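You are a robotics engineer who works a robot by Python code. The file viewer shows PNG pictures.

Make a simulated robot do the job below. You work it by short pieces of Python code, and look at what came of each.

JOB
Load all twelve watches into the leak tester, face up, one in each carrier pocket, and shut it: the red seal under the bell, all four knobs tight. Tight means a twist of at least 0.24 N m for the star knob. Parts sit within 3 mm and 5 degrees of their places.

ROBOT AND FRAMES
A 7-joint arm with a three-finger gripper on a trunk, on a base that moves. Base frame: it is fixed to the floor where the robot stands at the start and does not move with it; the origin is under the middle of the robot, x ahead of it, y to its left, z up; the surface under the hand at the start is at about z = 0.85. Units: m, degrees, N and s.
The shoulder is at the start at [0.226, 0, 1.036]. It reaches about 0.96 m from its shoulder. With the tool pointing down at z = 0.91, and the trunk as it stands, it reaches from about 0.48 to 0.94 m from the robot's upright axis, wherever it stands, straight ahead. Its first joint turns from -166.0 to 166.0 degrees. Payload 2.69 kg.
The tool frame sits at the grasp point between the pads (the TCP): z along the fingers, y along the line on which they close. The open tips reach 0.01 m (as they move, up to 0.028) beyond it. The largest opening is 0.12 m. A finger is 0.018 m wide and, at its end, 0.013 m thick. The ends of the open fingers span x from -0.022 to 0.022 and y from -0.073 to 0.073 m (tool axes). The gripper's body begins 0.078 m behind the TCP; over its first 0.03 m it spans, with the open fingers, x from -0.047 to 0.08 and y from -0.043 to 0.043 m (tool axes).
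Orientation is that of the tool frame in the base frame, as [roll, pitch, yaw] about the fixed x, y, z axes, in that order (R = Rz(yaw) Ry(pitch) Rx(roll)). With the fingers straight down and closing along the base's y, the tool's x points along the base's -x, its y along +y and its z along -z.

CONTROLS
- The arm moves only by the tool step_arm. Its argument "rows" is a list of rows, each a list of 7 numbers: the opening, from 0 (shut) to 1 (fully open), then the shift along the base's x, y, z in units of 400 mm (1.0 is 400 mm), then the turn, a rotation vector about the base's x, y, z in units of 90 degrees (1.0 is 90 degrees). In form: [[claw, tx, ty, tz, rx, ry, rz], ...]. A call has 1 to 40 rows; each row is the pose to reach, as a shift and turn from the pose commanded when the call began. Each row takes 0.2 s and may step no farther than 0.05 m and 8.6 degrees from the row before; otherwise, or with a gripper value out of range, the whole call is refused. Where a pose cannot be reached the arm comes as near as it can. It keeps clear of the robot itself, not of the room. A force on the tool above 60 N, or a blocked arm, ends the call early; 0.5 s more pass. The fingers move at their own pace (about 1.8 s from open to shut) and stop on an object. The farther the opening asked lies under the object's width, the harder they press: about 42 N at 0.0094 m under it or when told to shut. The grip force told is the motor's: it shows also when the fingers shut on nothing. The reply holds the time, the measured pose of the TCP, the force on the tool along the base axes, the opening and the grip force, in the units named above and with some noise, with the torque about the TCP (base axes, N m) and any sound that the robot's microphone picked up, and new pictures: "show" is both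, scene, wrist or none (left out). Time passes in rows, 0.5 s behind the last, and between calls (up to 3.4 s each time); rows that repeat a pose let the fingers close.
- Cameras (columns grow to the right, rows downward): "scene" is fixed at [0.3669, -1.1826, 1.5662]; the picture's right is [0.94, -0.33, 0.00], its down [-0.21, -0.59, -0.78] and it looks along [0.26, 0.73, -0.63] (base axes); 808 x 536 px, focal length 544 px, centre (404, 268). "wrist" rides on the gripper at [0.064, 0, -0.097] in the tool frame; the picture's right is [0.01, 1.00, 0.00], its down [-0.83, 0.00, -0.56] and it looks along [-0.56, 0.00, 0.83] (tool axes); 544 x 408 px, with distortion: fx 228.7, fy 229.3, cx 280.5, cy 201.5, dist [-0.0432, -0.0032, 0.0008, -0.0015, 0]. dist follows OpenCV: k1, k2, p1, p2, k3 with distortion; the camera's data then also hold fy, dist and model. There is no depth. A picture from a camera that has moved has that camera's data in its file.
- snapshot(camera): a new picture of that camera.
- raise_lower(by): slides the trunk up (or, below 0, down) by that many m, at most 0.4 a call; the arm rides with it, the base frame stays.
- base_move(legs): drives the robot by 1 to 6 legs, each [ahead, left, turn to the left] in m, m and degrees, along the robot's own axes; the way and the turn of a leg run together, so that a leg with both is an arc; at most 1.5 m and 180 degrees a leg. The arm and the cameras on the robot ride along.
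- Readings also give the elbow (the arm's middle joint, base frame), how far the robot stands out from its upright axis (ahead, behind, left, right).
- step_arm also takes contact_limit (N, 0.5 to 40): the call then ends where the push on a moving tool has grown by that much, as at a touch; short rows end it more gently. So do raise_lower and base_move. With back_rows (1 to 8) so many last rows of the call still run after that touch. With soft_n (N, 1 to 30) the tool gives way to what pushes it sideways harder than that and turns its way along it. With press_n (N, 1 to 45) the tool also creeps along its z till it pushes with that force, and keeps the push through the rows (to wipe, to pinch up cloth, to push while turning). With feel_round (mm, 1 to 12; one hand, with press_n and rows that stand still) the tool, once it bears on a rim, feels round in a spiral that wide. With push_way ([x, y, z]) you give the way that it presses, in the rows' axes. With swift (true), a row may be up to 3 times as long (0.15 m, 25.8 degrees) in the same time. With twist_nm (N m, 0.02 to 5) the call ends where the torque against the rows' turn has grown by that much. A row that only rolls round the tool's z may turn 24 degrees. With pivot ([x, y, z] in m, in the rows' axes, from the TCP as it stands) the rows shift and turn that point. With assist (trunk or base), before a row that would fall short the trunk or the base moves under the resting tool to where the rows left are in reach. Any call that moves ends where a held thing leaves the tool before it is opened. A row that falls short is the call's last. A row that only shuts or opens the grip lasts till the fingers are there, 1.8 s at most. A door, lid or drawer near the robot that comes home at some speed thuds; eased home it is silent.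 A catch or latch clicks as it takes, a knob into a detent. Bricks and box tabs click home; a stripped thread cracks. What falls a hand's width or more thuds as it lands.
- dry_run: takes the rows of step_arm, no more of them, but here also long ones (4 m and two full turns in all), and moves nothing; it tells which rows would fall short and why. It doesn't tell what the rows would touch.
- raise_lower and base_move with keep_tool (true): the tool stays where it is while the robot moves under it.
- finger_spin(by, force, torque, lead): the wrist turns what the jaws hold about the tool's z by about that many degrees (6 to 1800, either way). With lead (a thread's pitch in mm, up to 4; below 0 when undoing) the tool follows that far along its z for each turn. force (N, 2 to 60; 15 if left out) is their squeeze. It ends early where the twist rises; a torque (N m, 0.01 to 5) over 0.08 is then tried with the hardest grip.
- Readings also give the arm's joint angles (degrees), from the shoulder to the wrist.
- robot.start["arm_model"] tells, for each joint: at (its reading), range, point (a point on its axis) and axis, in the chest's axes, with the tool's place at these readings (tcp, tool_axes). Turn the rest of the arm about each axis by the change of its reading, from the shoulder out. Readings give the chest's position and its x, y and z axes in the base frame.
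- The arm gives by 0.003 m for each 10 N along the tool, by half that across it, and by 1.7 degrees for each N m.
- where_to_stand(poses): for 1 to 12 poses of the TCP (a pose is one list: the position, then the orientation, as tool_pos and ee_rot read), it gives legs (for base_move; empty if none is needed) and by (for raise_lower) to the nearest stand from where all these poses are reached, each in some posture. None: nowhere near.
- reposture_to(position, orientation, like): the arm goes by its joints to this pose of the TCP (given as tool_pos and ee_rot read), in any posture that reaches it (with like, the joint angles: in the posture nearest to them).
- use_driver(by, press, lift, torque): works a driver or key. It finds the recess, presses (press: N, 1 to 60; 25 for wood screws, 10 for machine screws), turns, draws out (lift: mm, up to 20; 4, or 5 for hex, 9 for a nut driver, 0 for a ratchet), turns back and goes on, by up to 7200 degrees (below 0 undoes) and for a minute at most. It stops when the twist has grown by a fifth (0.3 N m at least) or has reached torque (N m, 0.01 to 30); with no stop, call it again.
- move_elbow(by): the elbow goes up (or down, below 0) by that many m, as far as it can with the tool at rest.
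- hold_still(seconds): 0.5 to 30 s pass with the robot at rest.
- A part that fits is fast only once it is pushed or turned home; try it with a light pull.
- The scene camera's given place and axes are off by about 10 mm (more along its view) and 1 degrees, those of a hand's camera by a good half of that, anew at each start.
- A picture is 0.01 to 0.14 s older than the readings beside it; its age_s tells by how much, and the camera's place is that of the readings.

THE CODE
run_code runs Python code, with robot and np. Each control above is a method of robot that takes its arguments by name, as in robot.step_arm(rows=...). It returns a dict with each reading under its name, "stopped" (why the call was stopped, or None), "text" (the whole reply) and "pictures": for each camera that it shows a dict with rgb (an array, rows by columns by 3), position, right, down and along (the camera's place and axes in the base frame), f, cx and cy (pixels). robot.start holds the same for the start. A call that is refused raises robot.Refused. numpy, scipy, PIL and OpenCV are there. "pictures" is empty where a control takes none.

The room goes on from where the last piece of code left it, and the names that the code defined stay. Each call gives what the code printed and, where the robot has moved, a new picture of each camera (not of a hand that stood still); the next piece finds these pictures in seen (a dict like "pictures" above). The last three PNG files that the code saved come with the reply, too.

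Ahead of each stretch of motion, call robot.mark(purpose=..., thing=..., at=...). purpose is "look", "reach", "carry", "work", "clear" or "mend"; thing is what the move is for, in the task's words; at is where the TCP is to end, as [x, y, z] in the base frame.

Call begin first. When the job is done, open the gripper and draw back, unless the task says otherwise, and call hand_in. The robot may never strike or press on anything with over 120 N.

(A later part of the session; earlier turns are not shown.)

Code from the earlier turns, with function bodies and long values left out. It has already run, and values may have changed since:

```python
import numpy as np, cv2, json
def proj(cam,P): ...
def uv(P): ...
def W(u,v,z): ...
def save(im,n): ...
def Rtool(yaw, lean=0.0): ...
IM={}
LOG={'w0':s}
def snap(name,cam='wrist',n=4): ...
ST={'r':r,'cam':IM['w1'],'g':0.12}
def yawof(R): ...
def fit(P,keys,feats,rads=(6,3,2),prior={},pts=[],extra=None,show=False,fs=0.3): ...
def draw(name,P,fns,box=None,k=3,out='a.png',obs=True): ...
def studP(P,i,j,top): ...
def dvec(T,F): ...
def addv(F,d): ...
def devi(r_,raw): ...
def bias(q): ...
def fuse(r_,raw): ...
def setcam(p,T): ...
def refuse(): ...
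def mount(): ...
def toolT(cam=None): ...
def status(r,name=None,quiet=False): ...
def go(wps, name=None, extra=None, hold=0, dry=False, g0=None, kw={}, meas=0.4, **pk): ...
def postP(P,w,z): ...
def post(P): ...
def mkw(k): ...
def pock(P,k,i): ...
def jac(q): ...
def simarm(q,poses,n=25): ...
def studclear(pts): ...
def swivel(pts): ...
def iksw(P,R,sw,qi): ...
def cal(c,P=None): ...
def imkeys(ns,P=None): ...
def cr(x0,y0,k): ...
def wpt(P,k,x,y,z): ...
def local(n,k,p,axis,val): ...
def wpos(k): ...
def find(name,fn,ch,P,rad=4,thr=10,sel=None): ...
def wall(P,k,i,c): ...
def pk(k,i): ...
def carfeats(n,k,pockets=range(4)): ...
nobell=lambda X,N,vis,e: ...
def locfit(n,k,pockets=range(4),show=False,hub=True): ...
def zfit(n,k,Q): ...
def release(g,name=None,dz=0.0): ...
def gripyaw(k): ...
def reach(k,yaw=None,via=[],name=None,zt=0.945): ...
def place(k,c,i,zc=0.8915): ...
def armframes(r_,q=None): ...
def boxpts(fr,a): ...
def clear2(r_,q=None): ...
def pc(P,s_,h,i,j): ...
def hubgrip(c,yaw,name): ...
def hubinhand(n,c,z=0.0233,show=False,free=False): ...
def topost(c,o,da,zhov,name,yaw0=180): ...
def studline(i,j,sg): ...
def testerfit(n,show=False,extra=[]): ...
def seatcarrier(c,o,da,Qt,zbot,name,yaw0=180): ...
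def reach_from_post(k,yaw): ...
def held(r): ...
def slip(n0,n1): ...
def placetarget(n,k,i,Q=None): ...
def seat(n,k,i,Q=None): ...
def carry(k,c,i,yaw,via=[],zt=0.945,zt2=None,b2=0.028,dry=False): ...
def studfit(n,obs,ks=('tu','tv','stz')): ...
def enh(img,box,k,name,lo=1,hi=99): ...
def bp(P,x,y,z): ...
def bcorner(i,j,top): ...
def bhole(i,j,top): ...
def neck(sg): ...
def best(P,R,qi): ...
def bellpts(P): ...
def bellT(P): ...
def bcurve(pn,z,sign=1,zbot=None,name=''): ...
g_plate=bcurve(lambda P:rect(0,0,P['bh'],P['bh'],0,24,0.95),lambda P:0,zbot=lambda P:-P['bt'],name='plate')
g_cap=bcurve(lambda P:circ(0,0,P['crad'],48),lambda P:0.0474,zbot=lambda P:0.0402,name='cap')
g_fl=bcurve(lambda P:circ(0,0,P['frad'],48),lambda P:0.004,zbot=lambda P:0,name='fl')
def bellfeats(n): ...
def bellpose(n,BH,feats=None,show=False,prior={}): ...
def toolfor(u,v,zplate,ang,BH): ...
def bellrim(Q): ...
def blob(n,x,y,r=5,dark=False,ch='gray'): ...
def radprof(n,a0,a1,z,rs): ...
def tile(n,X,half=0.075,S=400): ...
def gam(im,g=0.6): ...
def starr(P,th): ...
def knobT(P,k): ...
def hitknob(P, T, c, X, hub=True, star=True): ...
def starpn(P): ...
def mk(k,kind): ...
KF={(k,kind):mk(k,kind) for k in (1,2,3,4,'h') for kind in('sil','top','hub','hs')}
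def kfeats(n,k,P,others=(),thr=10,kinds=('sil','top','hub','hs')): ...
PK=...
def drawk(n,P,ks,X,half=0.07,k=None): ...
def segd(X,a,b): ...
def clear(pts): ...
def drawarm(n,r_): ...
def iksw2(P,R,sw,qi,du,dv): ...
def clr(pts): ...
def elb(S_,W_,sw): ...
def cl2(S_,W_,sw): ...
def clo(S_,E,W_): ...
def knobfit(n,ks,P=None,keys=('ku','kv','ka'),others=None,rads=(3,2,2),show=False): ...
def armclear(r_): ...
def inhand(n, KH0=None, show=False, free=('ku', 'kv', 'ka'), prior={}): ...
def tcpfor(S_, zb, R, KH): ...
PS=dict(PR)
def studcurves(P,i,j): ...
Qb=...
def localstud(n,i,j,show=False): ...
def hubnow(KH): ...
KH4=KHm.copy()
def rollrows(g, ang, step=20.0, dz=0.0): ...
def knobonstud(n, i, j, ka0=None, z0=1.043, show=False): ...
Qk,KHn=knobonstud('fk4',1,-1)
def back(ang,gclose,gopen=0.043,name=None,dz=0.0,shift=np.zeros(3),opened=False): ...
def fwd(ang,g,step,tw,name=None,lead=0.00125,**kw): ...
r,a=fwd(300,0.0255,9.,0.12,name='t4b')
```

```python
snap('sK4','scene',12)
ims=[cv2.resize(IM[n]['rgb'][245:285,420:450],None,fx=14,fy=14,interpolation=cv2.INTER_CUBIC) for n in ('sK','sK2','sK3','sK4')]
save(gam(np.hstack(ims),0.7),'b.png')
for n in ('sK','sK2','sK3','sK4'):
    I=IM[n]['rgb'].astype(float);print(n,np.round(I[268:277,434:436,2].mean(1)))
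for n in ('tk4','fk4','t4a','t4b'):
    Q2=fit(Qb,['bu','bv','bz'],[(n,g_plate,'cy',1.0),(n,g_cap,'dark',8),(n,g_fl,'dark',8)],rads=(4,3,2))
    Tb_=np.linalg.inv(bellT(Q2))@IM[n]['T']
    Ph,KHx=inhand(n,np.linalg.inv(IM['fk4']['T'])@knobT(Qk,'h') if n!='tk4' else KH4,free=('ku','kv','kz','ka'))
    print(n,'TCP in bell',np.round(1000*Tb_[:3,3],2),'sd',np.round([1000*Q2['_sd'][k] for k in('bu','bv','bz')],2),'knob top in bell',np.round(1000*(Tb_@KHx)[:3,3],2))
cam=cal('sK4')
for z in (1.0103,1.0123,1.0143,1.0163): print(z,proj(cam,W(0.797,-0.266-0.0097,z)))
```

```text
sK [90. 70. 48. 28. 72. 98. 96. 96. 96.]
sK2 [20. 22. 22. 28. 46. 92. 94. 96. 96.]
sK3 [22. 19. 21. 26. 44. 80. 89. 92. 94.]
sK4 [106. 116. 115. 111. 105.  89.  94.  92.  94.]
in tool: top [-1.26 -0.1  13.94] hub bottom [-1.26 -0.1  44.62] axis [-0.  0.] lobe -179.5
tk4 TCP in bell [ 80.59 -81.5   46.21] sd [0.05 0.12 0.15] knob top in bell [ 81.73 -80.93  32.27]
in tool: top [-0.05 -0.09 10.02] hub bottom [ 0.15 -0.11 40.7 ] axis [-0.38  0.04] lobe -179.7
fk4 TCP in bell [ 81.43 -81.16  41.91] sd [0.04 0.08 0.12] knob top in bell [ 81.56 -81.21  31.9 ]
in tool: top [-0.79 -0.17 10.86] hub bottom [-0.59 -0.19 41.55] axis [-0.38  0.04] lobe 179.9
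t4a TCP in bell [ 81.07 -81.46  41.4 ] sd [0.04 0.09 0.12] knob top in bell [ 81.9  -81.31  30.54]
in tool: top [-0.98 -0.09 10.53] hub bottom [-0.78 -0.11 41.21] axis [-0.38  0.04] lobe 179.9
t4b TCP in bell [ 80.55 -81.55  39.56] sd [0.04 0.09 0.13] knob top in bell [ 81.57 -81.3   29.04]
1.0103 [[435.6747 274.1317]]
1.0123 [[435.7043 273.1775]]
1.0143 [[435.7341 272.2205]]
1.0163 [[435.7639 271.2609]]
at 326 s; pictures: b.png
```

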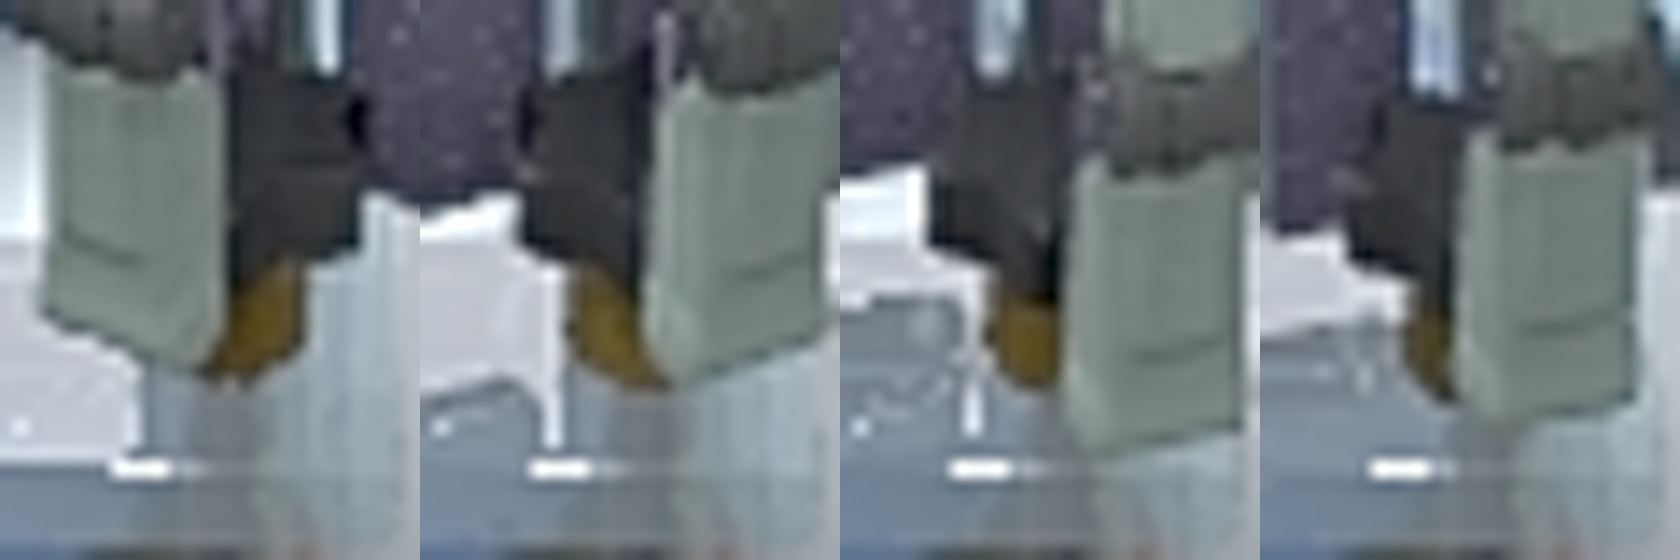

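```python
r=back(300,0.0255,name='b4c')
r,a=fwd(300,0.0255,9.,0.12,name='t4c')
knobonstud('t4c',1,-1);print(r['text'])
```

```text
t=331.2 uvz [ 0.7973 -0.2666  1.0524] yaw -43.01 tilt [0.35 0.03] gap 0.0312 grip 21.0 F [-1.1 -1.1 -0.6] Tq [-0.04  0.01  0.03]
   q [-87.7, 112.1, 72.4, 90.8, 66.8, 105.6, -146.4] elbow [ 0.454 -0.243  1.177] cz 1.0306 err [ 0.4 -0.5  2.3] [  0.22   0.1  -59.8 ] dev [-0.7  1.6 -0.7] stop: None
t=334.9 uvz [ 0.7972 -0.2654  1.051 ] yaw 194.69 tilt [-0.24 -0.35] gap 0.0312 grip 21.1 F [ 0.4  0.7 -0.3] Tq [-0.01 -0.01 -0.14]
   q [-86.9, 110.2, 71.1, 90.5, 68.2, 107.7, -24.7] elbow [ 0.459 -0.238  1.165] cz 1.031 err [-0.1  1.2 -1.4] [  -0.1    0.  -122.3] dev [-1.4  0.2  0.7] stop: stopped in row 16: the torque grew by the amount asked; the commanded pose is now the measured one
   >> stopped in row 16: the torque grew by the amount asked; the commanded pose is now the measured one
   turned 122.3 dz -1.4
local tester centre 0.7173 -0.1819 n 47 sd [0.1 0.1]
knob top z 1.0407, hub over plate -1.0 mm off stud [-0.5 -0. ] in tool [-0.2 -0.1 10.4] lobe vs tool -0.9 n 65
clock: 334.9
tool_pos: [0.6488, -0.5327, 1.052]
ee_rot: [179.8, 0.3, -6.3]
force: [0.6, 0.5, -0.3]
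torque: [-0.01, -0.01, -0.14]
finger_gap: 0.0312
grasp_force: 21.1
joint angles: [-86.9, 110.2, 71.1, 90.5, 68.2, 107.7, -24.7]
elbow: [0.3427, -0.3868, 1.1648]
joints allow a turn about the tool's z of: [200.0, -20.0]
trunk travel left (down, up): [-0.608, 0.005]
robot x, y, heading: [-0.0351, -0.5981, -20.4]
stands out: [0.704, 0.306, 0.398, 0.306]
chest position: [0.0846, -0.6436, 1.031]
chest axes: [[0.9363, -0.3512, 0.0001], [0.3512, 0.9363, 0.0], [-0.0001, 0.0, 1.0]]
stopped in row 16: the torque grew by the amount asked; the commanded pose is now the measured one
at 335 s; pictures: scene, wrist
```

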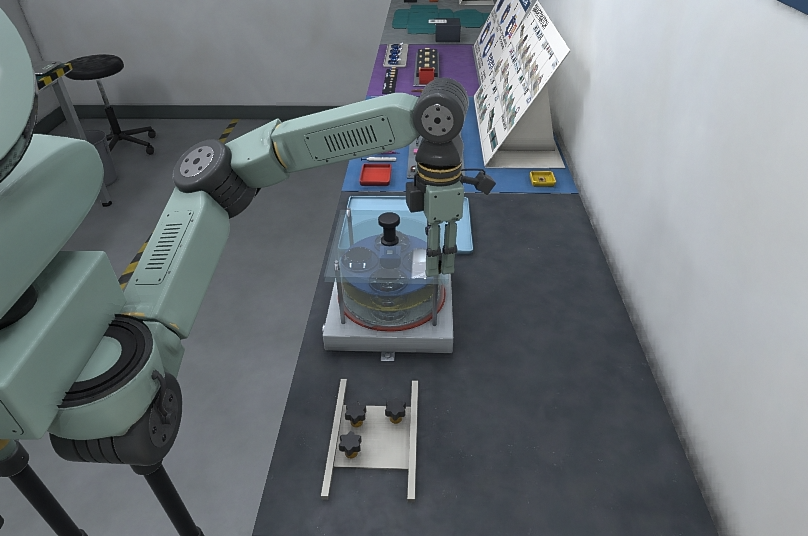

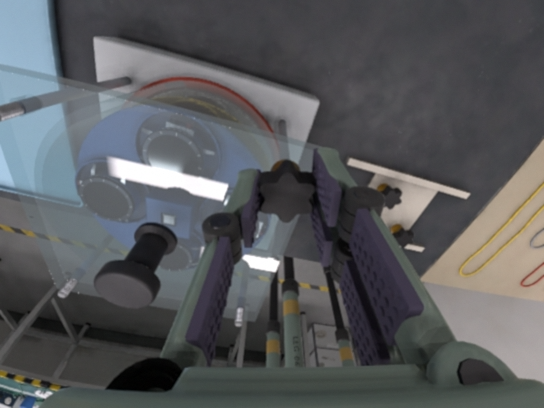

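```python
s_=robot.snapshot(camera='wrist');print(s_.keys())
def tq(n=12):
    x=[robot.snapshot(camera='wrist') for i in range(n)]
    if 'torque' not in x[0]: return None
    t=np.array([a['torque'] for a in x]);return t.mean(0)[2].round(3),t.std(0)[2].round(3)
print(tq())
def nudge(ang,g=0.018,step=2.,tw=0.55,name='last',first=False):
    n=int(np.ceil(ang/step));rows=([[g/0.12,0,0,0,0,0,0]] if first else [])+[[g/0.12,0,0,0,0,0,-ang*(k+1)/n/90] for k in range(n)]
    y0=yawof(toolT()[:3,:3]);r=robot.step_arm(rows=rows,twist_nm=tw);ST['g']=g;status(r,name);ST['C']=toolT().copy()
    print('   turned %.1f'%((y0-yawof(toolT()[:3,:3])+180)%360-180),'torque z',r['torque'][2],tq());return r
r=nudge(6,first=True,name='n4a')
```

```text
dict_keys(['stopped', 'text', 'taken', 'pictures'])
None
t=336.3 uvz [ 0.7971 -0.2651  1.0511] yaw 189.53 tilt [-0.28 -0.33] gap 0.0312 grip 40.7 F [ 0.1 -1.  -0.1] Tq [-0.    0.03  0.22]
   q [-86.7, 109.7, 70.6, 90.4, 68.7, 108.3, -19.7] elbow [ 0.458 -0.235  1.164] cz 1.0309 err [-0.1  0.3  0.1] [-0.    0.01 -5.16] dev [-0.7 -0.7 -0.2] stop: None
   turned 5.2 torque z 0.22 None
at 336 s; pictures: scene, wrist
```

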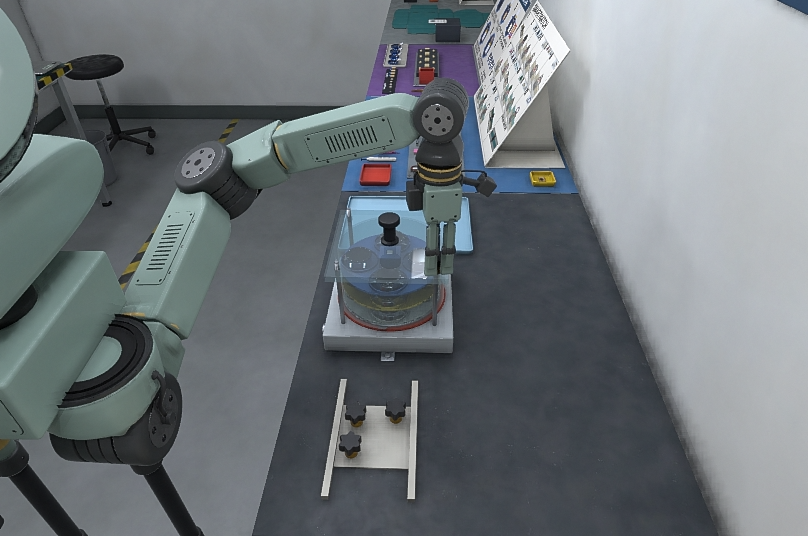

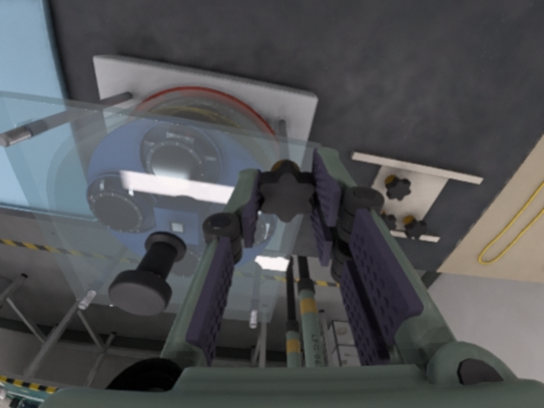

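```python
def tq(n=0): return ''
r=nudge(8,tw=0.3,name='n4b')
Ph,KHx=inhand('n4b',np.linalg.inv(IM['fk4']['T'])@knobT(Qk,'h'))
```

```text
t=337.4 uvz [ 0.7973 -0.2657  1.0514] yaw 181.55 tilt [-0.33 -0.26] gap 0.0312 grip 40.4 F [0.4 0.6 0.5] Tq [0.14 0.05 0.26]
   q [-86.3, 109.0, 69.9, 90.4, 69.4, 109.1, -12.1] elbow [ 0.462 -0.235  1.16 ] cz 1.0309 err [ 0.2 -0.6  0.3] [ 0.03  0.01 -7.97] dev [-1.2  0.2 -0.3] stop: None
   turned 8.0 torque z 0.26 
in tool: top [ 0.11 -0.21  9.77] hub bottom [ 0.31 -0.23 40.46] axis [-0.38  0.04] lobe -179.3
at 337 s; pictures: scene, wrist
```

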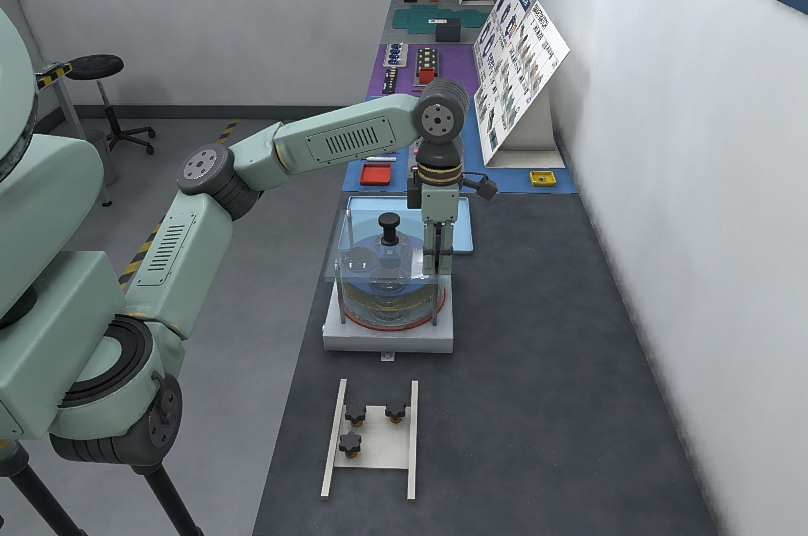

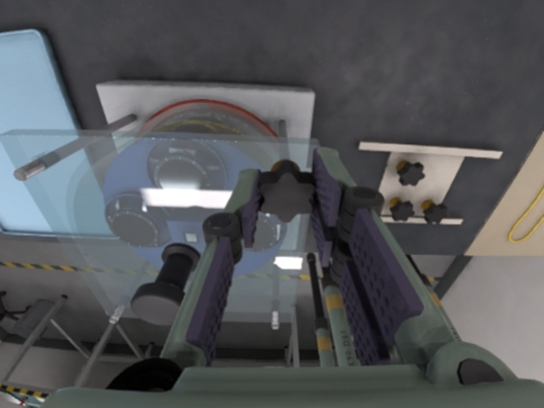

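```python
r=nudge(24,step=4.,tw=0.3,name='n4c')
Ph,KHx=inhand('n4c',np.linalg.inv(IM['fk4']['T'])@knobT(Qk,'h'))
```

```text
t=339.8 uvz [ 0.7975 -0.2653  1.0513] yaw 159.82 tilt [-0.25 -0.01] gap 0.0312 grip 40.1 F [ 0.1  1.7 -0.4] Tq [-0.35  0.27 -0.14]
   q [-86.5, 109.5, 70.3, 90.5, 69.2, 108.6, 9.8] elbow [ 0.462 -0.241  1.164] cz 1.0305 err [ 0.2  0.4 -0.1] [  0.14  -0.12 -21.73] dev [-1.5 -0.1  0.1] stop: stopped in row 6: the torque grew by the amount asked; the commanded pose is now the measured one
   >> stopped in row 6: the torque grew by the amount asked; the commanded pose is now the measured one
   turned 21.7 torque z -0.14 
in tool: top [ 0.09 -0.21  9.77] hub bottom [ 0.3  -0.23 40.46] axis [-0.38  0.04] lobe 179.7
at 340 s; pictures: scene, wrist
```

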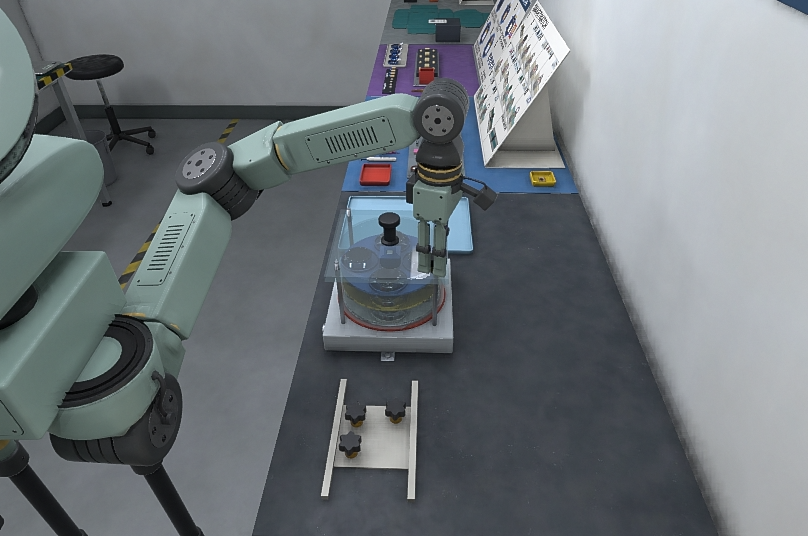

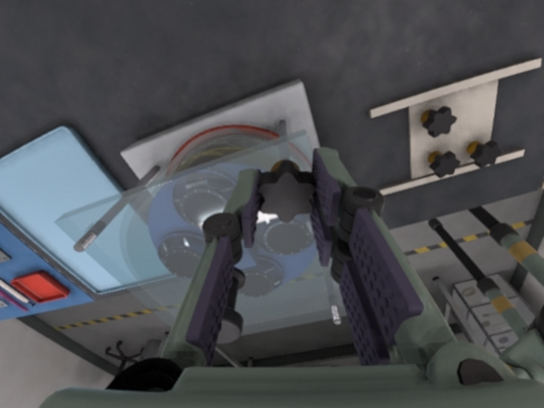

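```python
r=nudge(3,step=1.5,tw=1.2,name='n4d')
Ph,KHx=inhand('n4d',np.linalg.inv(IM['fk4']['T'])@knobT(Qk,'h'))
def yawimg(n):
    Q2=fit(Qb,['bu','bv','bz','ba'],[(n,g_plate,'cy',1.0),(n,g_cap,'dark',8),(n,g_fl,'dark',8)],rads=(3,2));return Q2
for n in('t4c','n4a','n4b','n4c','n4d'):
    Ph,KHx=inhand(n,np.linalg.inv(IM['fk4']['T'])@knobT(Qk,'h'));print(n,'knob angle %.2f'%(np.degrees(Ph['kah'])%360),LOG[n]['torque'],LOG[n]['joint angles'][6])
```

```text
t=340.5 uvz [ 0.7974 -0.2655  1.051 ] yaw 158.33 tilt [-0.32 -0.06] gap 0.0312 grip 41.1 F [ 0.3 -0.6 -0.3] Tq [-0.01 -0.22  0.45]
   q [-86.4, 109.3, 70.2, 90.5, 69.3, 108.8, 11.2] elbow [ 0.463 -0.235  1.161] cz 1.0305 err [-0.1 -0.2 -0.3] [-0.06  0.07 -1.49] dev [-1.   0.5  0.7] stop: None
   turned 1.5 torque z 0.45 
in tool: top [ 0.1  -0.18  9.77] hub bottom [ 0.3  -0.2  40.46] axis [-0.38  0.04] lobe 179.6
in tool: top [ 0.15 -0.14  9.77] hub bottom [ 0.35 -0.16 40.46] axis [-0.38  0.04] lobe -179.0
t4c knob angle 193.73 [-0.01, -0.01, -0.14] -24.7
in tool: top [ 0.09 -0.16  9.77] hub bottom [ 0.29 -0.18 40.46] axis [-0.38  0.04] lobe -179.1
n4a knob angle 188.63 [0.01, 0.03, 0.22] -19.7
in tool: top [ 0.11 -0.21  9.77] hub bottom [ 0.31 -0.23 40.46] axis [-0.38  0.04] lobe -179.3
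n4b knob angle 180.81 [0.15, 0.0, 0.26] -12.1
in tool: top [ 0.09 -0.21  9.77] hub bottom [ 0.3  -0.23 40.46] axis [-0.38  0.04] lobe 179.7
n4c knob angle 160.14 [-0.23, 0.38, -0.14] 9.8
in tool: top [ 0.1  -0.18  9.77] hub bottom [ 0.3  -0.2  40.46] axis [-0.38  0.04] lobe 179.6
n4d knob angle 158.68 [-0.09, -0.2, 0.45] 11.2
at 341 s; pictures: scene, wrist
```

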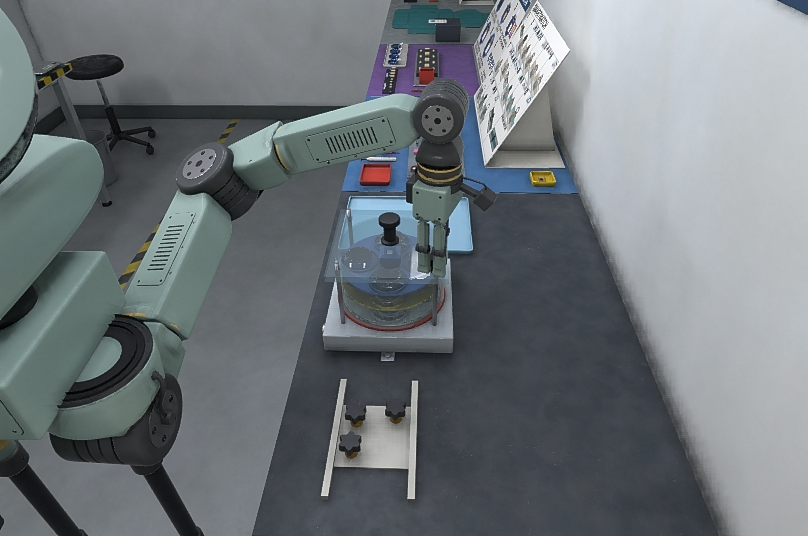

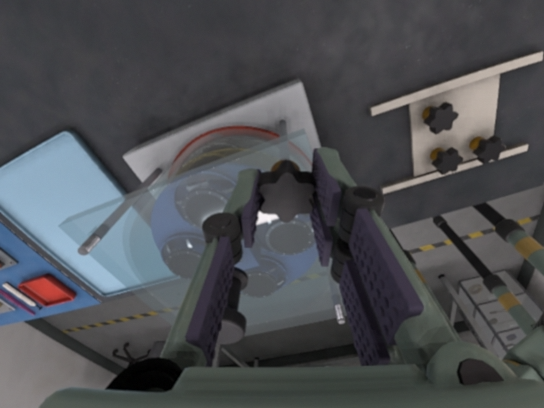

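```python
def leave_and_reach(k,yawk,name,via):
    T=toolT();P0=T[:3,3].copy();y0=yawof(T[:3,:3]);yk=yawk
    y0=y0+360*np.round((via['y0']-y0)/360)
    Pu=np.array([P0[0],P0[1],via.get('zu',1.088)])
    robot.mark(purpose='clear',thing='star knob',at=[float(x) for x in Pu])
    r=robot.step_arm(rows=[[0.043/0.12,0,0,0,0,0,0]]);ST['g']=0.043;status(r,name+'o');ST['C']=toolT().copy()
    Pg=W(PK['ku%d'%k],PK['kv%d'%k],0.8945)
    robot.mark(purpose='reach',thing='star knob',at=[float(x) for x in Pg])
    f=lambda s:Rtool(y0+(yk-y0)*s)
    wps=[(Pu,f(0.02),None)]+[(p,f(s),None) for p,s in via['pts']]+[(Pg+[0,0,0.055],f(1),None),(Pg,f(1),None)]
    return wps
wps=leave_and_reach(2,268.9,'gk2',dict(y0=158,pts=[(W(0.765,-0.365,1.075),0.5)]))
kw_=dict(vmax=0.2,acc=0.35,vend=0.12,wmax=42,blend=[0.012,0.04,0.025])
Y=go(wps,dry=True,**kw_)
for y in Y[::2]: print(uv(y[:3]).round(3),np.degrees(y[3:6]).round(0))
knobonstud('gk2o',1,-1)
```

```text
t=341.3 uvz [ 0.7973 -0.2656  1.0508] yaw 157.22 tilt [-0.34 -0.01] gap 0.0429 grip 0.2 F [-0.4  0.  -0.4] Tq [-0.03  0.03 -0.01]
   q [-86.4, 109.2, 70.1, 90.6, 69.4, 108.9, 12.2] elbow [ 0.463 -0.235  1.161] cz 1.0305 err [-0.2 -0.  -0.2] [ 0.04  0.02 -1.1 ] dev [-0.7  0.5  0.7] stop: None
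   >> mean force: [-0.35, 0.01, 0.16]
21 every row is in reach
[ 0.797 -0.266  1.058] [-0. -0.  1.]
[ 0.794 -0.277  1.087] [-0. -0.  9.]
[ 0.784 -0.307  1.083] [-0. -0. 26.]
[ 0.774 -0.337  1.078] [ 0. -0. 42.]
[ 0.764 -0.365  1.064] [ 0. -0. 58.]
[ 0.755 -0.389  1.035] [ 0. -0. 74.]
[ 0.746 -0.412  0.998] [ 0. -0. 90.]
[ 0.738 -0.43   0.968] [  0.  -0. 104.]
[ 0.734 -0.441  0.931] [  0.  -0. 111.]
[ 0.733 -0.441  0.904] [  0.  -0. 112.]
[ 0.733 -0.441  0.894] [  0.  -0. 112.]
local tester centre 0.7176 -0.1812 n 36 sd [0.1  0.16]
knob top z 1.0404, hub over plate -1.3 mm off stud [-0.8 -0.6] in tool [-0.3 -0.2 10.4] lobe vs tool 1.7 n 77
at 341 s; pictures: scene, wrist
```

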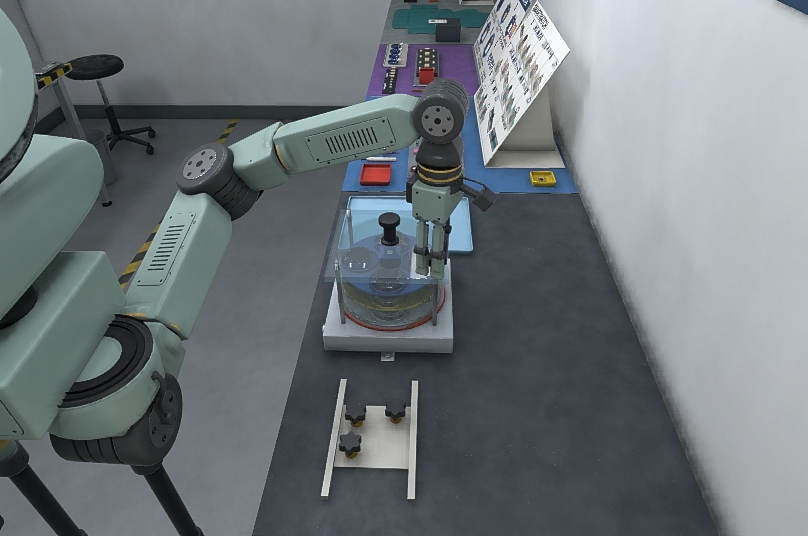

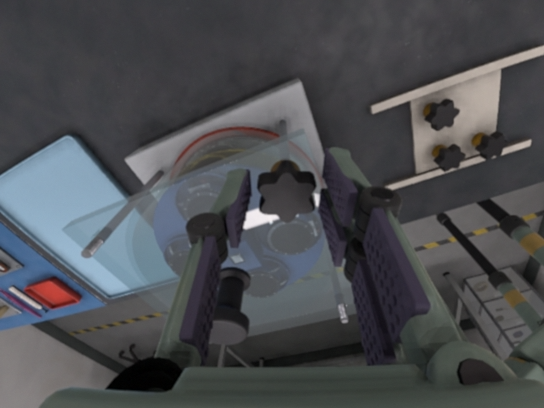

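```python
r=go(wps,name='gk2',meas=0.3,**kw_);armclear(r)
Pk=knobfit('gk2',(2,),others=(1,3))
KH0=np.linalg.inv(toolT())@knobT(Pk,2);print('knob in tool',1000*KH0[:3,3])
save(drawk('gk2',Pk,(2,),W(0.7335,-0.441,0.88),half=0.045),'a.png')
```

```text
t=345.8 uvz [ 0.7327 -0.4414  0.8947] yaw -91.26 tilt [ 0.04 -0.04] gap 0.0429 grip 0.1 F [-1.  -0.6  0.4] Tq [-0.01 -0.   -0.02]
   q [-89.6, 105.3, 79.1, 131.0, 71.4, 87.9, -130.8] elbow [ 0.443 -0.227  1.131] cz 1.0306 err [-0.7 -0.4  0.2] [-0.04 -0.04 -0.16] dev [ 0.3  0.5 -0. ] stop: None
swivel 80.1 clear upper/fore [0.207 0.134]
knob 2 {'ku': 0.7328, 'kv': -0.4417} yaw 88.9 d mm [-0.7, -0.7]
knob in tool [-0.2807  0.0366 12.5826]
at 346 s; pictures: scene, wrist, a.png
```

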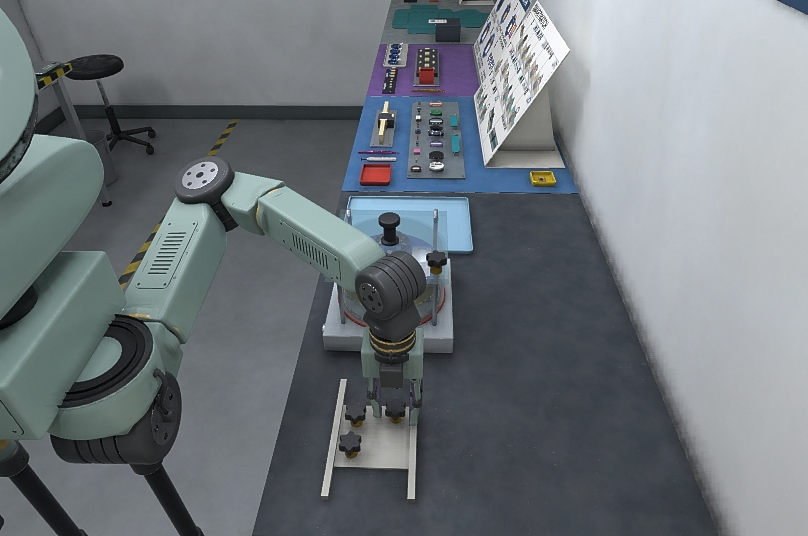

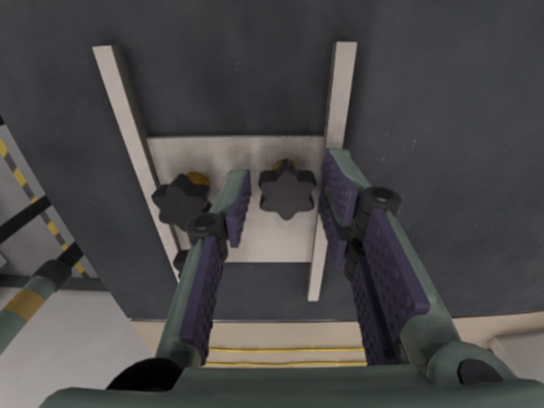

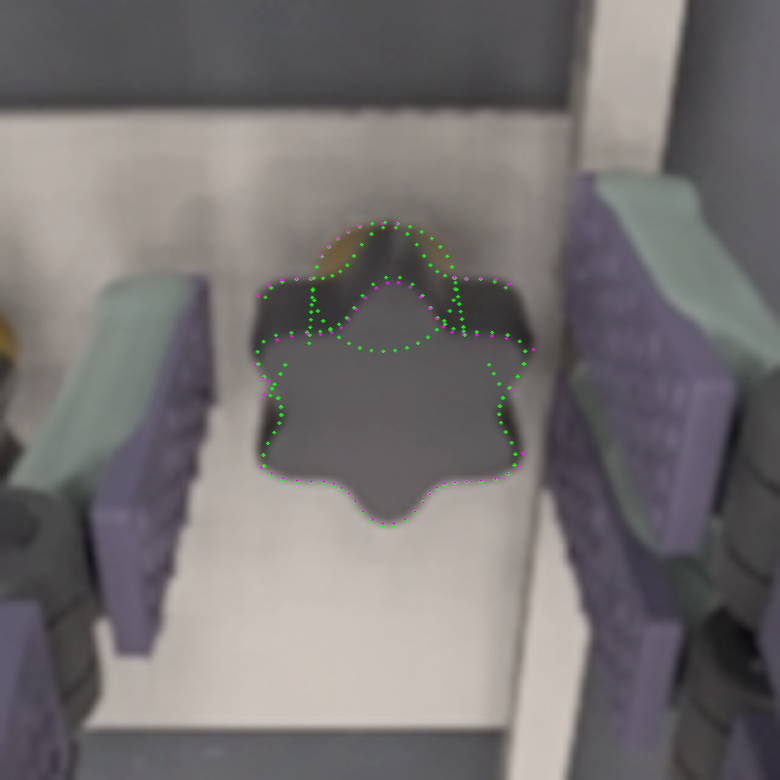

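```python
BOFF=np.array([-0.0001,0.0002]);PS.update(tu=0.7168,tv=-0.1821,ta=-0.0195)
def gripknob(name,KH0):
    r=robot.step_arm(rows=[[0.018/0.12,0,0,0,0,0,0]]);ST['g']=0.018;status(r,name)
    Ph,KH=inhand(name,KH0);return KH
KH2=gripknob('ck2',KH0)
def upright(KH):
    K=KH.copy();K[:3,:3]=np.array([[-1,0,0],[0,1,0],[0,0,-1.]]);return K
S2=studP(PS,-1,1,1);Ye=356
P0=toolT()[:3,3];Pe=tcpfor(S2,1.0305,Rtool(Ye),KH2);print(uv(Pe))
wps=[(P0+[0,0,0.05],Rtool(269),None),(W(0.70,-0.39,1.05),Rtool(295),None),(W(0.662,-0.30,1.097),Rtool(315),None),(W(0.640,-0.15,1.095),Rtool(348),None),(Pe+[0,0,0.01],Rtool(Ye),None),(Pe,Rtool(Ye),None)]
kw_=dict(vmax=0.2,acc=0.35,vend=0.15,wmax=42,blend=[0.025,0.04,0.04,0.03,0.008])
Y=go(wps,dry=True,**kw_)
for y in Y[::2]: print(uv(y[:3]).round(3),np.degrees(y[3:6]).round(0))
```

```text
t=346.8 uvz [ 0.7326 -0.4409  0.8947] yaw -91.18 tilt [ 0.04 -0.04] gap 0.0312 grip 40.2 F [0.2 1.1 0.6] Tq [-0.04  0.    0.01]
   q [-89.7, 105.3, 79.1, 131.0, 71.4, 87.9, -130.8] elbow [ 0.443 -0.227  1.131] cz 1.0306 err [-0.8  0.1  0.2] [-0.04 -0.04 -0.08] dev [ 0.7 -0.1 -0.1] stop: None
   >> mean force: [0.03, 0.33, 0.01]
in tool: top [-0.19 -0.14 12.58] hub bottom [-0.17 -0.16 43.27] axis [-0.04  0.04] lobe 0.4
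[ 0.6364 -0.0985  1.0738]
17 every row is in reach
[ 0.733 -0.441  0.902] [0. 0. 0.]
[ 0.728 -0.434  0.958] [0. 0. 4.]
[ 0.707 -0.401  1.026] [ 0.  0. 20.]
[ 0.681 -0.345  1.073] [ 0.  0. 36.]
[ 0.658 -0.273  1.096] [ 0.  0. 52.]
[ 0.647 -0.198  1.096] [ 0.  0. 69.]
[ 0.639 -0.139  1.092] [ 0.  0. 81.]
[ 0.637 -0.103  1.085] [ 0.  0. 86.]
[ 0.636 -0.099  1.074] [ 0.  0. 87.]
at 347 s; pictures: scene, wrist
```

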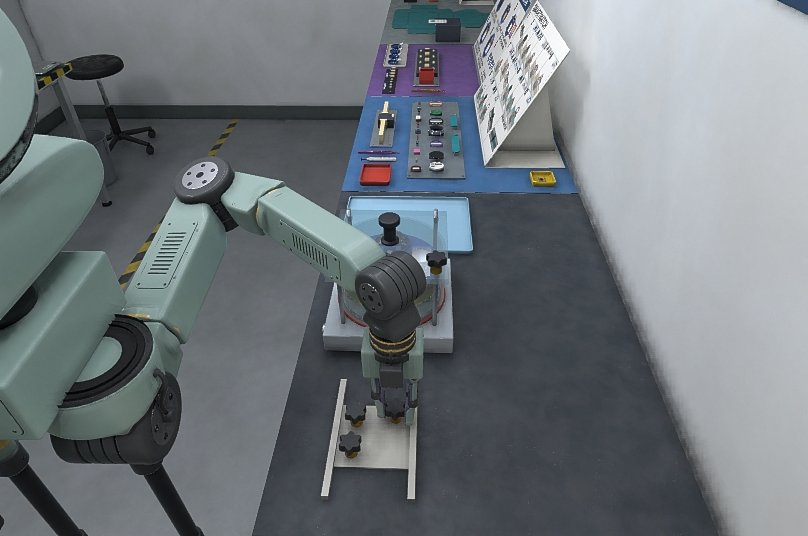

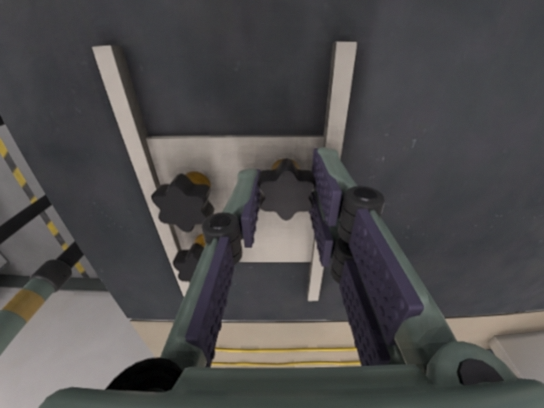

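```python
robot.mark(purpose='carry',thing='star knob',at=[float(x) for x in Pe-[0,0,0.015]])
r=go(wps,name='hk2',meas=0.3,**kw_);armclear(r)
Ph,KHm=inhand('hk2',KH2)
S2=localstud('hk2',-1,1,show=True);print('stud - hub',1000*uv(S2-hubnow(KHm)))
Pl=dict(PS);Pl['tu']+=uv(S2-studP(PS,-1,1,1))[0];Pl['tv']+=uv(S2-studP(PS,-1,1,1))[1]
im=draw('hk2',Ph,[KF['h','hub']]+studcurves(Pl,-1,1)+studcurves(Pl,-1,-1)+studcurves(Pl,1,1),k=3,out='b.png',obs=False)
def shaft(P,i,j):
    s=studP(P,i,j,1);return np.array([[s[0],s[1],z] for z in np.linspace(0.887,1.0265,30)])
save(gam(draw('hk2',Ph,[shaft(Pl,-1,1),studcurves(Pl,-1,1)[1]],box=(245,105,325,185),k=12,out=None,obs=False),0.7),'a.png')
```

```text
t=350.6 uvz [ 0.6359 -0.0976  1.0734] yaw -3.77 tilt [-0.08  0.26] gap 0.0312 grip 41.6 F [-0.3  0.1 -0.1] Tq [0.01 0.01 0.01]
   q [-108.0, 111.4, 71.4, 81.0, 70.7, 110.5, -155.8] elbow [ 0.338 -0.243  1.172] cz 1.0301 err [-0.5  0.9 -0.4] [0.26 0.08 0.23] dev [0.8 0.6 0.3] stop: None
swivel 89.3 clear upper/fore [0.287 0.241]
in tool: top [ 0.03 -0.08 12.58] hub bottom [ 0.05 -0.11 43.27] axis [-0.04  0.04] lobe 0.4
   hk2 plate 61 med 0.25 mad 0.42
local tester centre 0.7167 -0.1818 n 61 sd [0.09 0.11]
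stud - hub [ 0.5911 -0.8674 -3.6271]
at 351 s; pictures: scene, wrist, b.png, a.png
```

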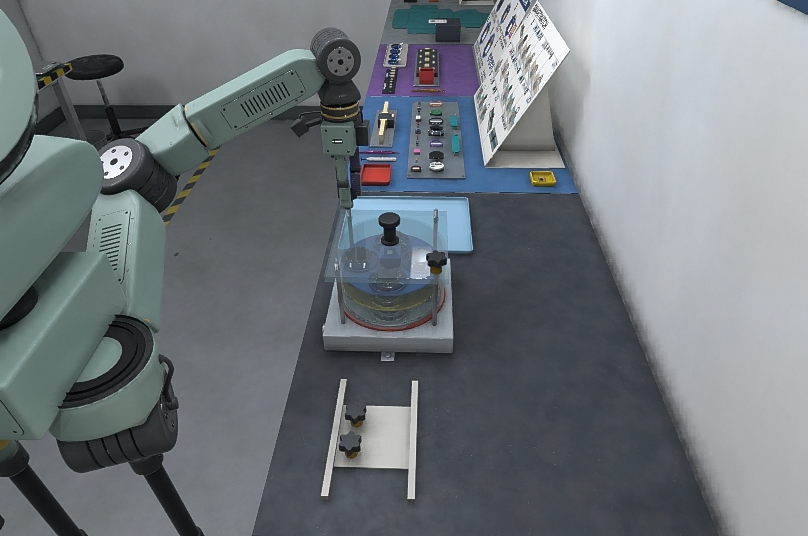

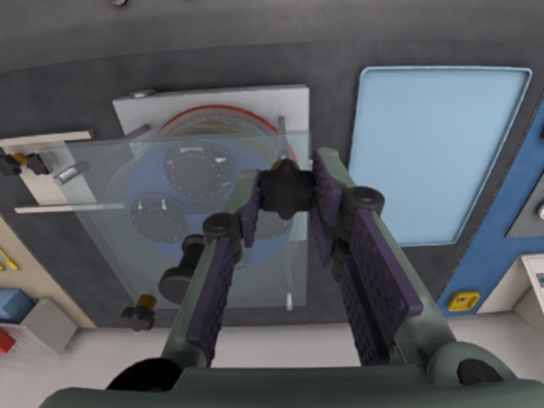

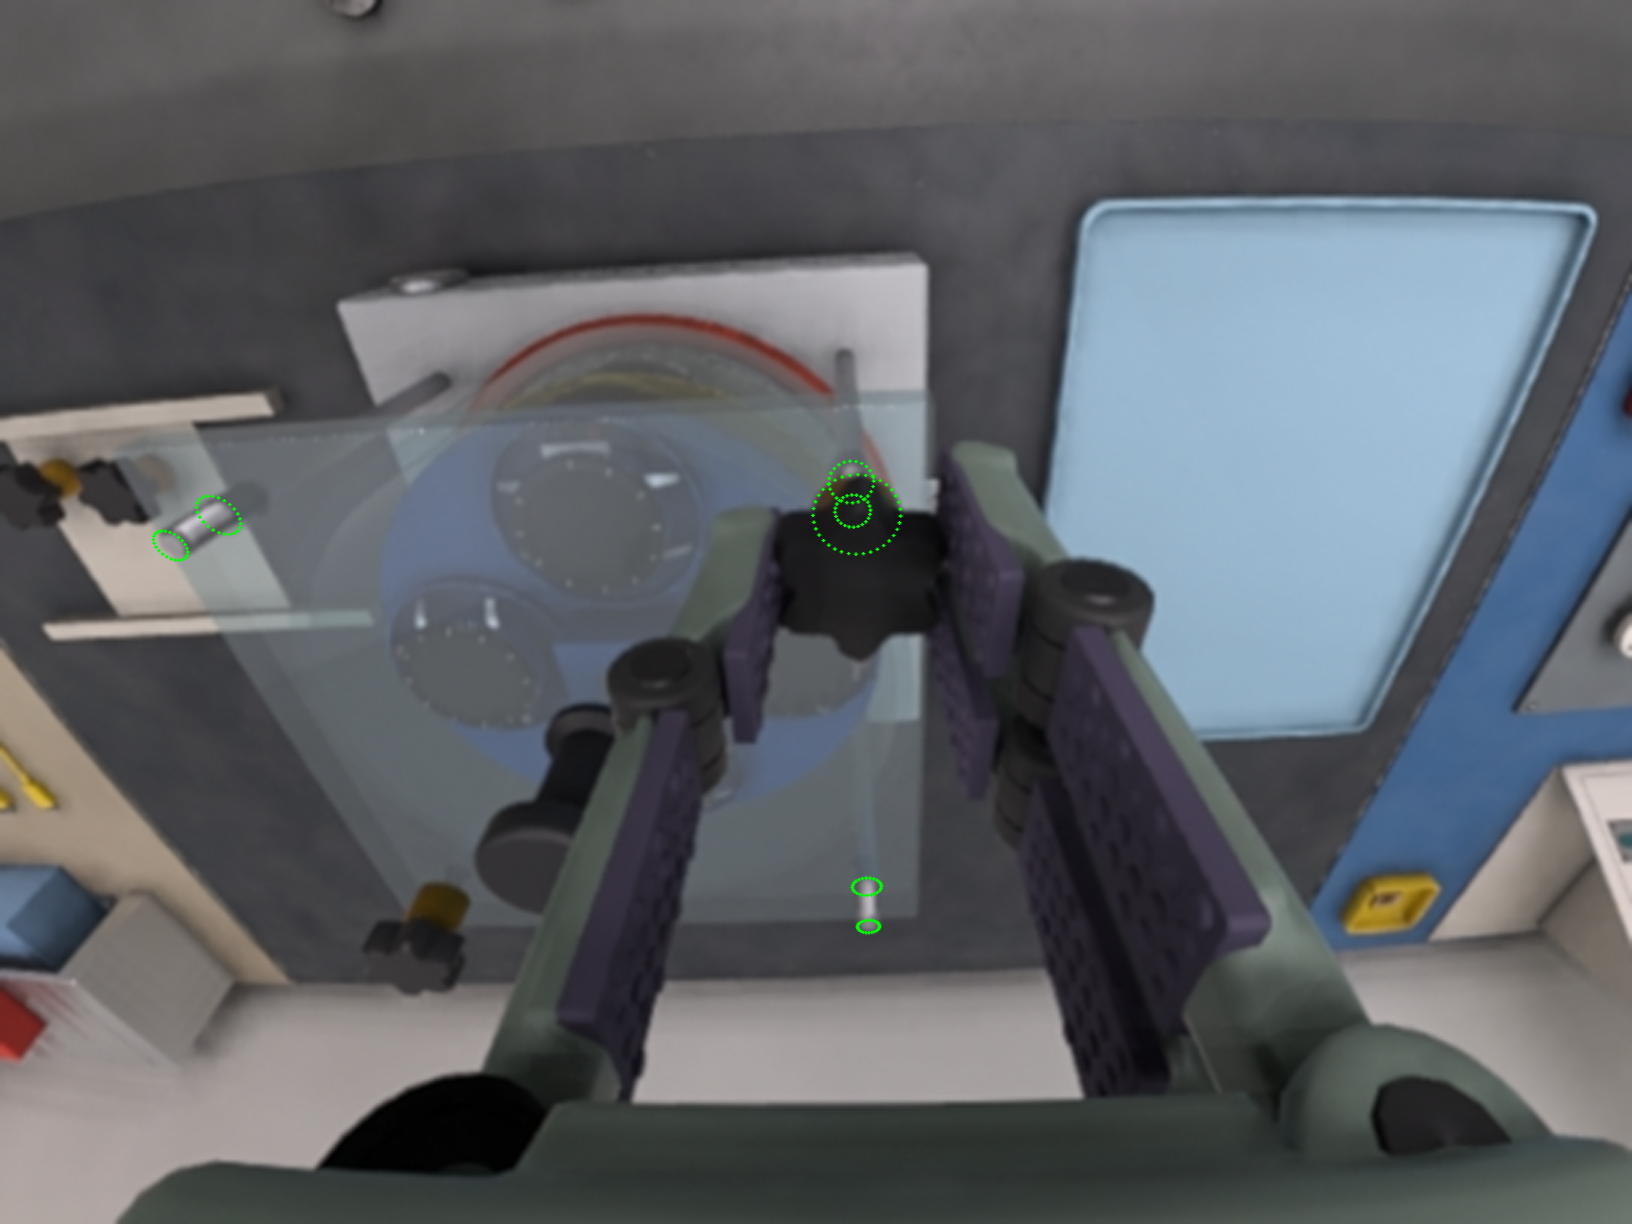

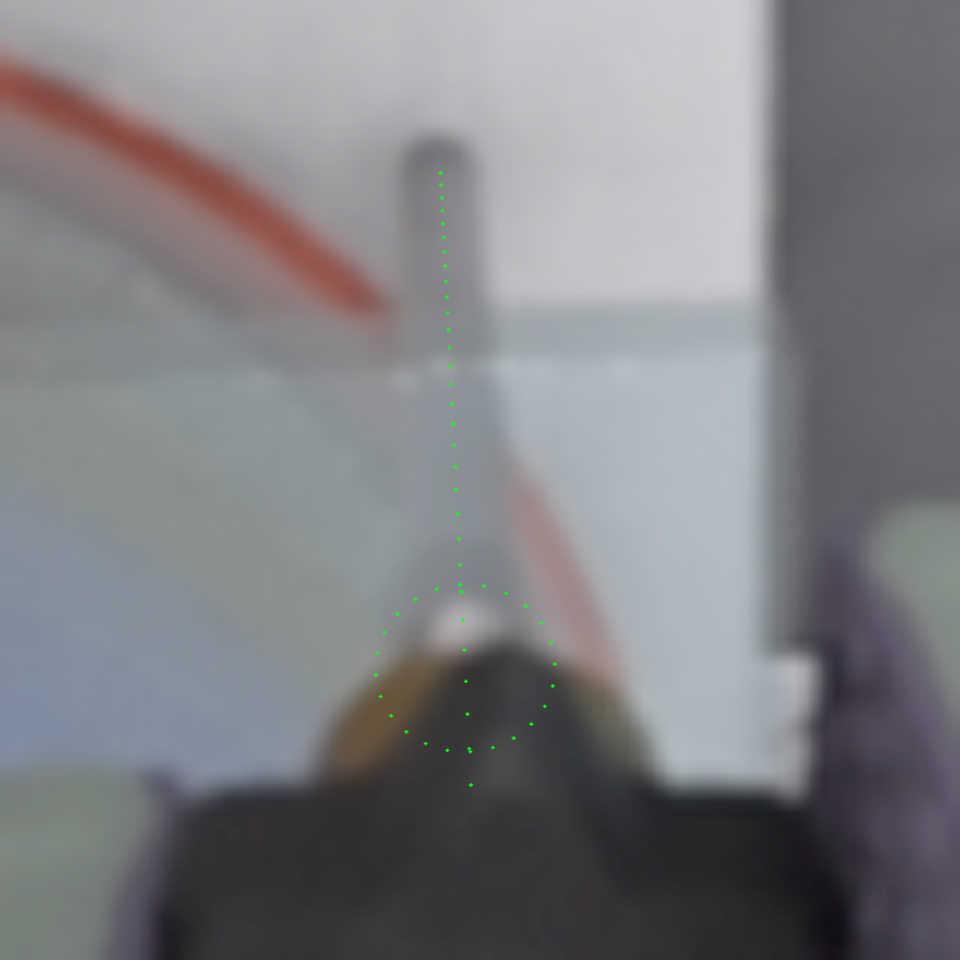

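```python
def setdown(name,i,j,S_,KHm,f=0.6):
    d=S_-hubnow(KHm);T=toolT();ST['C']=T.copy();Pa=T[:3,3]+[f*d[0],f*d[1],min(d[2]+0.002,-0.001)];Pb=Pa.copy();Pb[2]=T[2,3]+d[2]-0.0135
    r=go([(Pa,None,None),(Pb,None,None)],name=name,vmax=0.010,acc=0.03,blend=0.0005,meas=1,kw=dict(contact_limit=3))
    Ph,K=inhand(name,KHm);S_=localstud(name,i,j);d=S_-hubnow(K);print('stud - hub',1000*uv(d));return r,S_,K,d
r,S2,KHm,d=setdown('pk2',-1,1,S2,KHm)
```

```text
t=353.3 uvz [ 0.6361 -0.0983  1.0582] yaw -3.82 tilt [-0.07  0.13] gap 0.0312 grip 41.8 F [0.1 1.2 0.2] Tq [ 0.05  0.04 -0.02]
   q [-108.9, 111.1, 73.1, 82.9, 70.2, 108.3, -156.1] elbow [ 0.331 -0.244  1.172] cz 1.0306 err [-0.2 -0.2  1.9] [-0.14 -0.02 -0.04] dev [-0.2 -0.4 -0.9] stop: stopped in row 11: the force on the tool changed by as much as was asked; the commanded pose now lies on the row's line, as far along as the tool got
   >> stopped in row 11: the force on the tool changed by as much as was asked; the commanded pose now lies on the row's line, as far along as the tool got
in tool: top [ 0.03 -0.11 12.58] hub bottom [ 0.05 -0.14 43.27] axis [-0.04  0.04] lobe 0.4
local tester centre 0.7166 -0.1817 n 54 sd [0.08 0.12]
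stud - hub [ 0.3291  0.0806 11.5965]
at 353 s; pictures: scene, wrist
```

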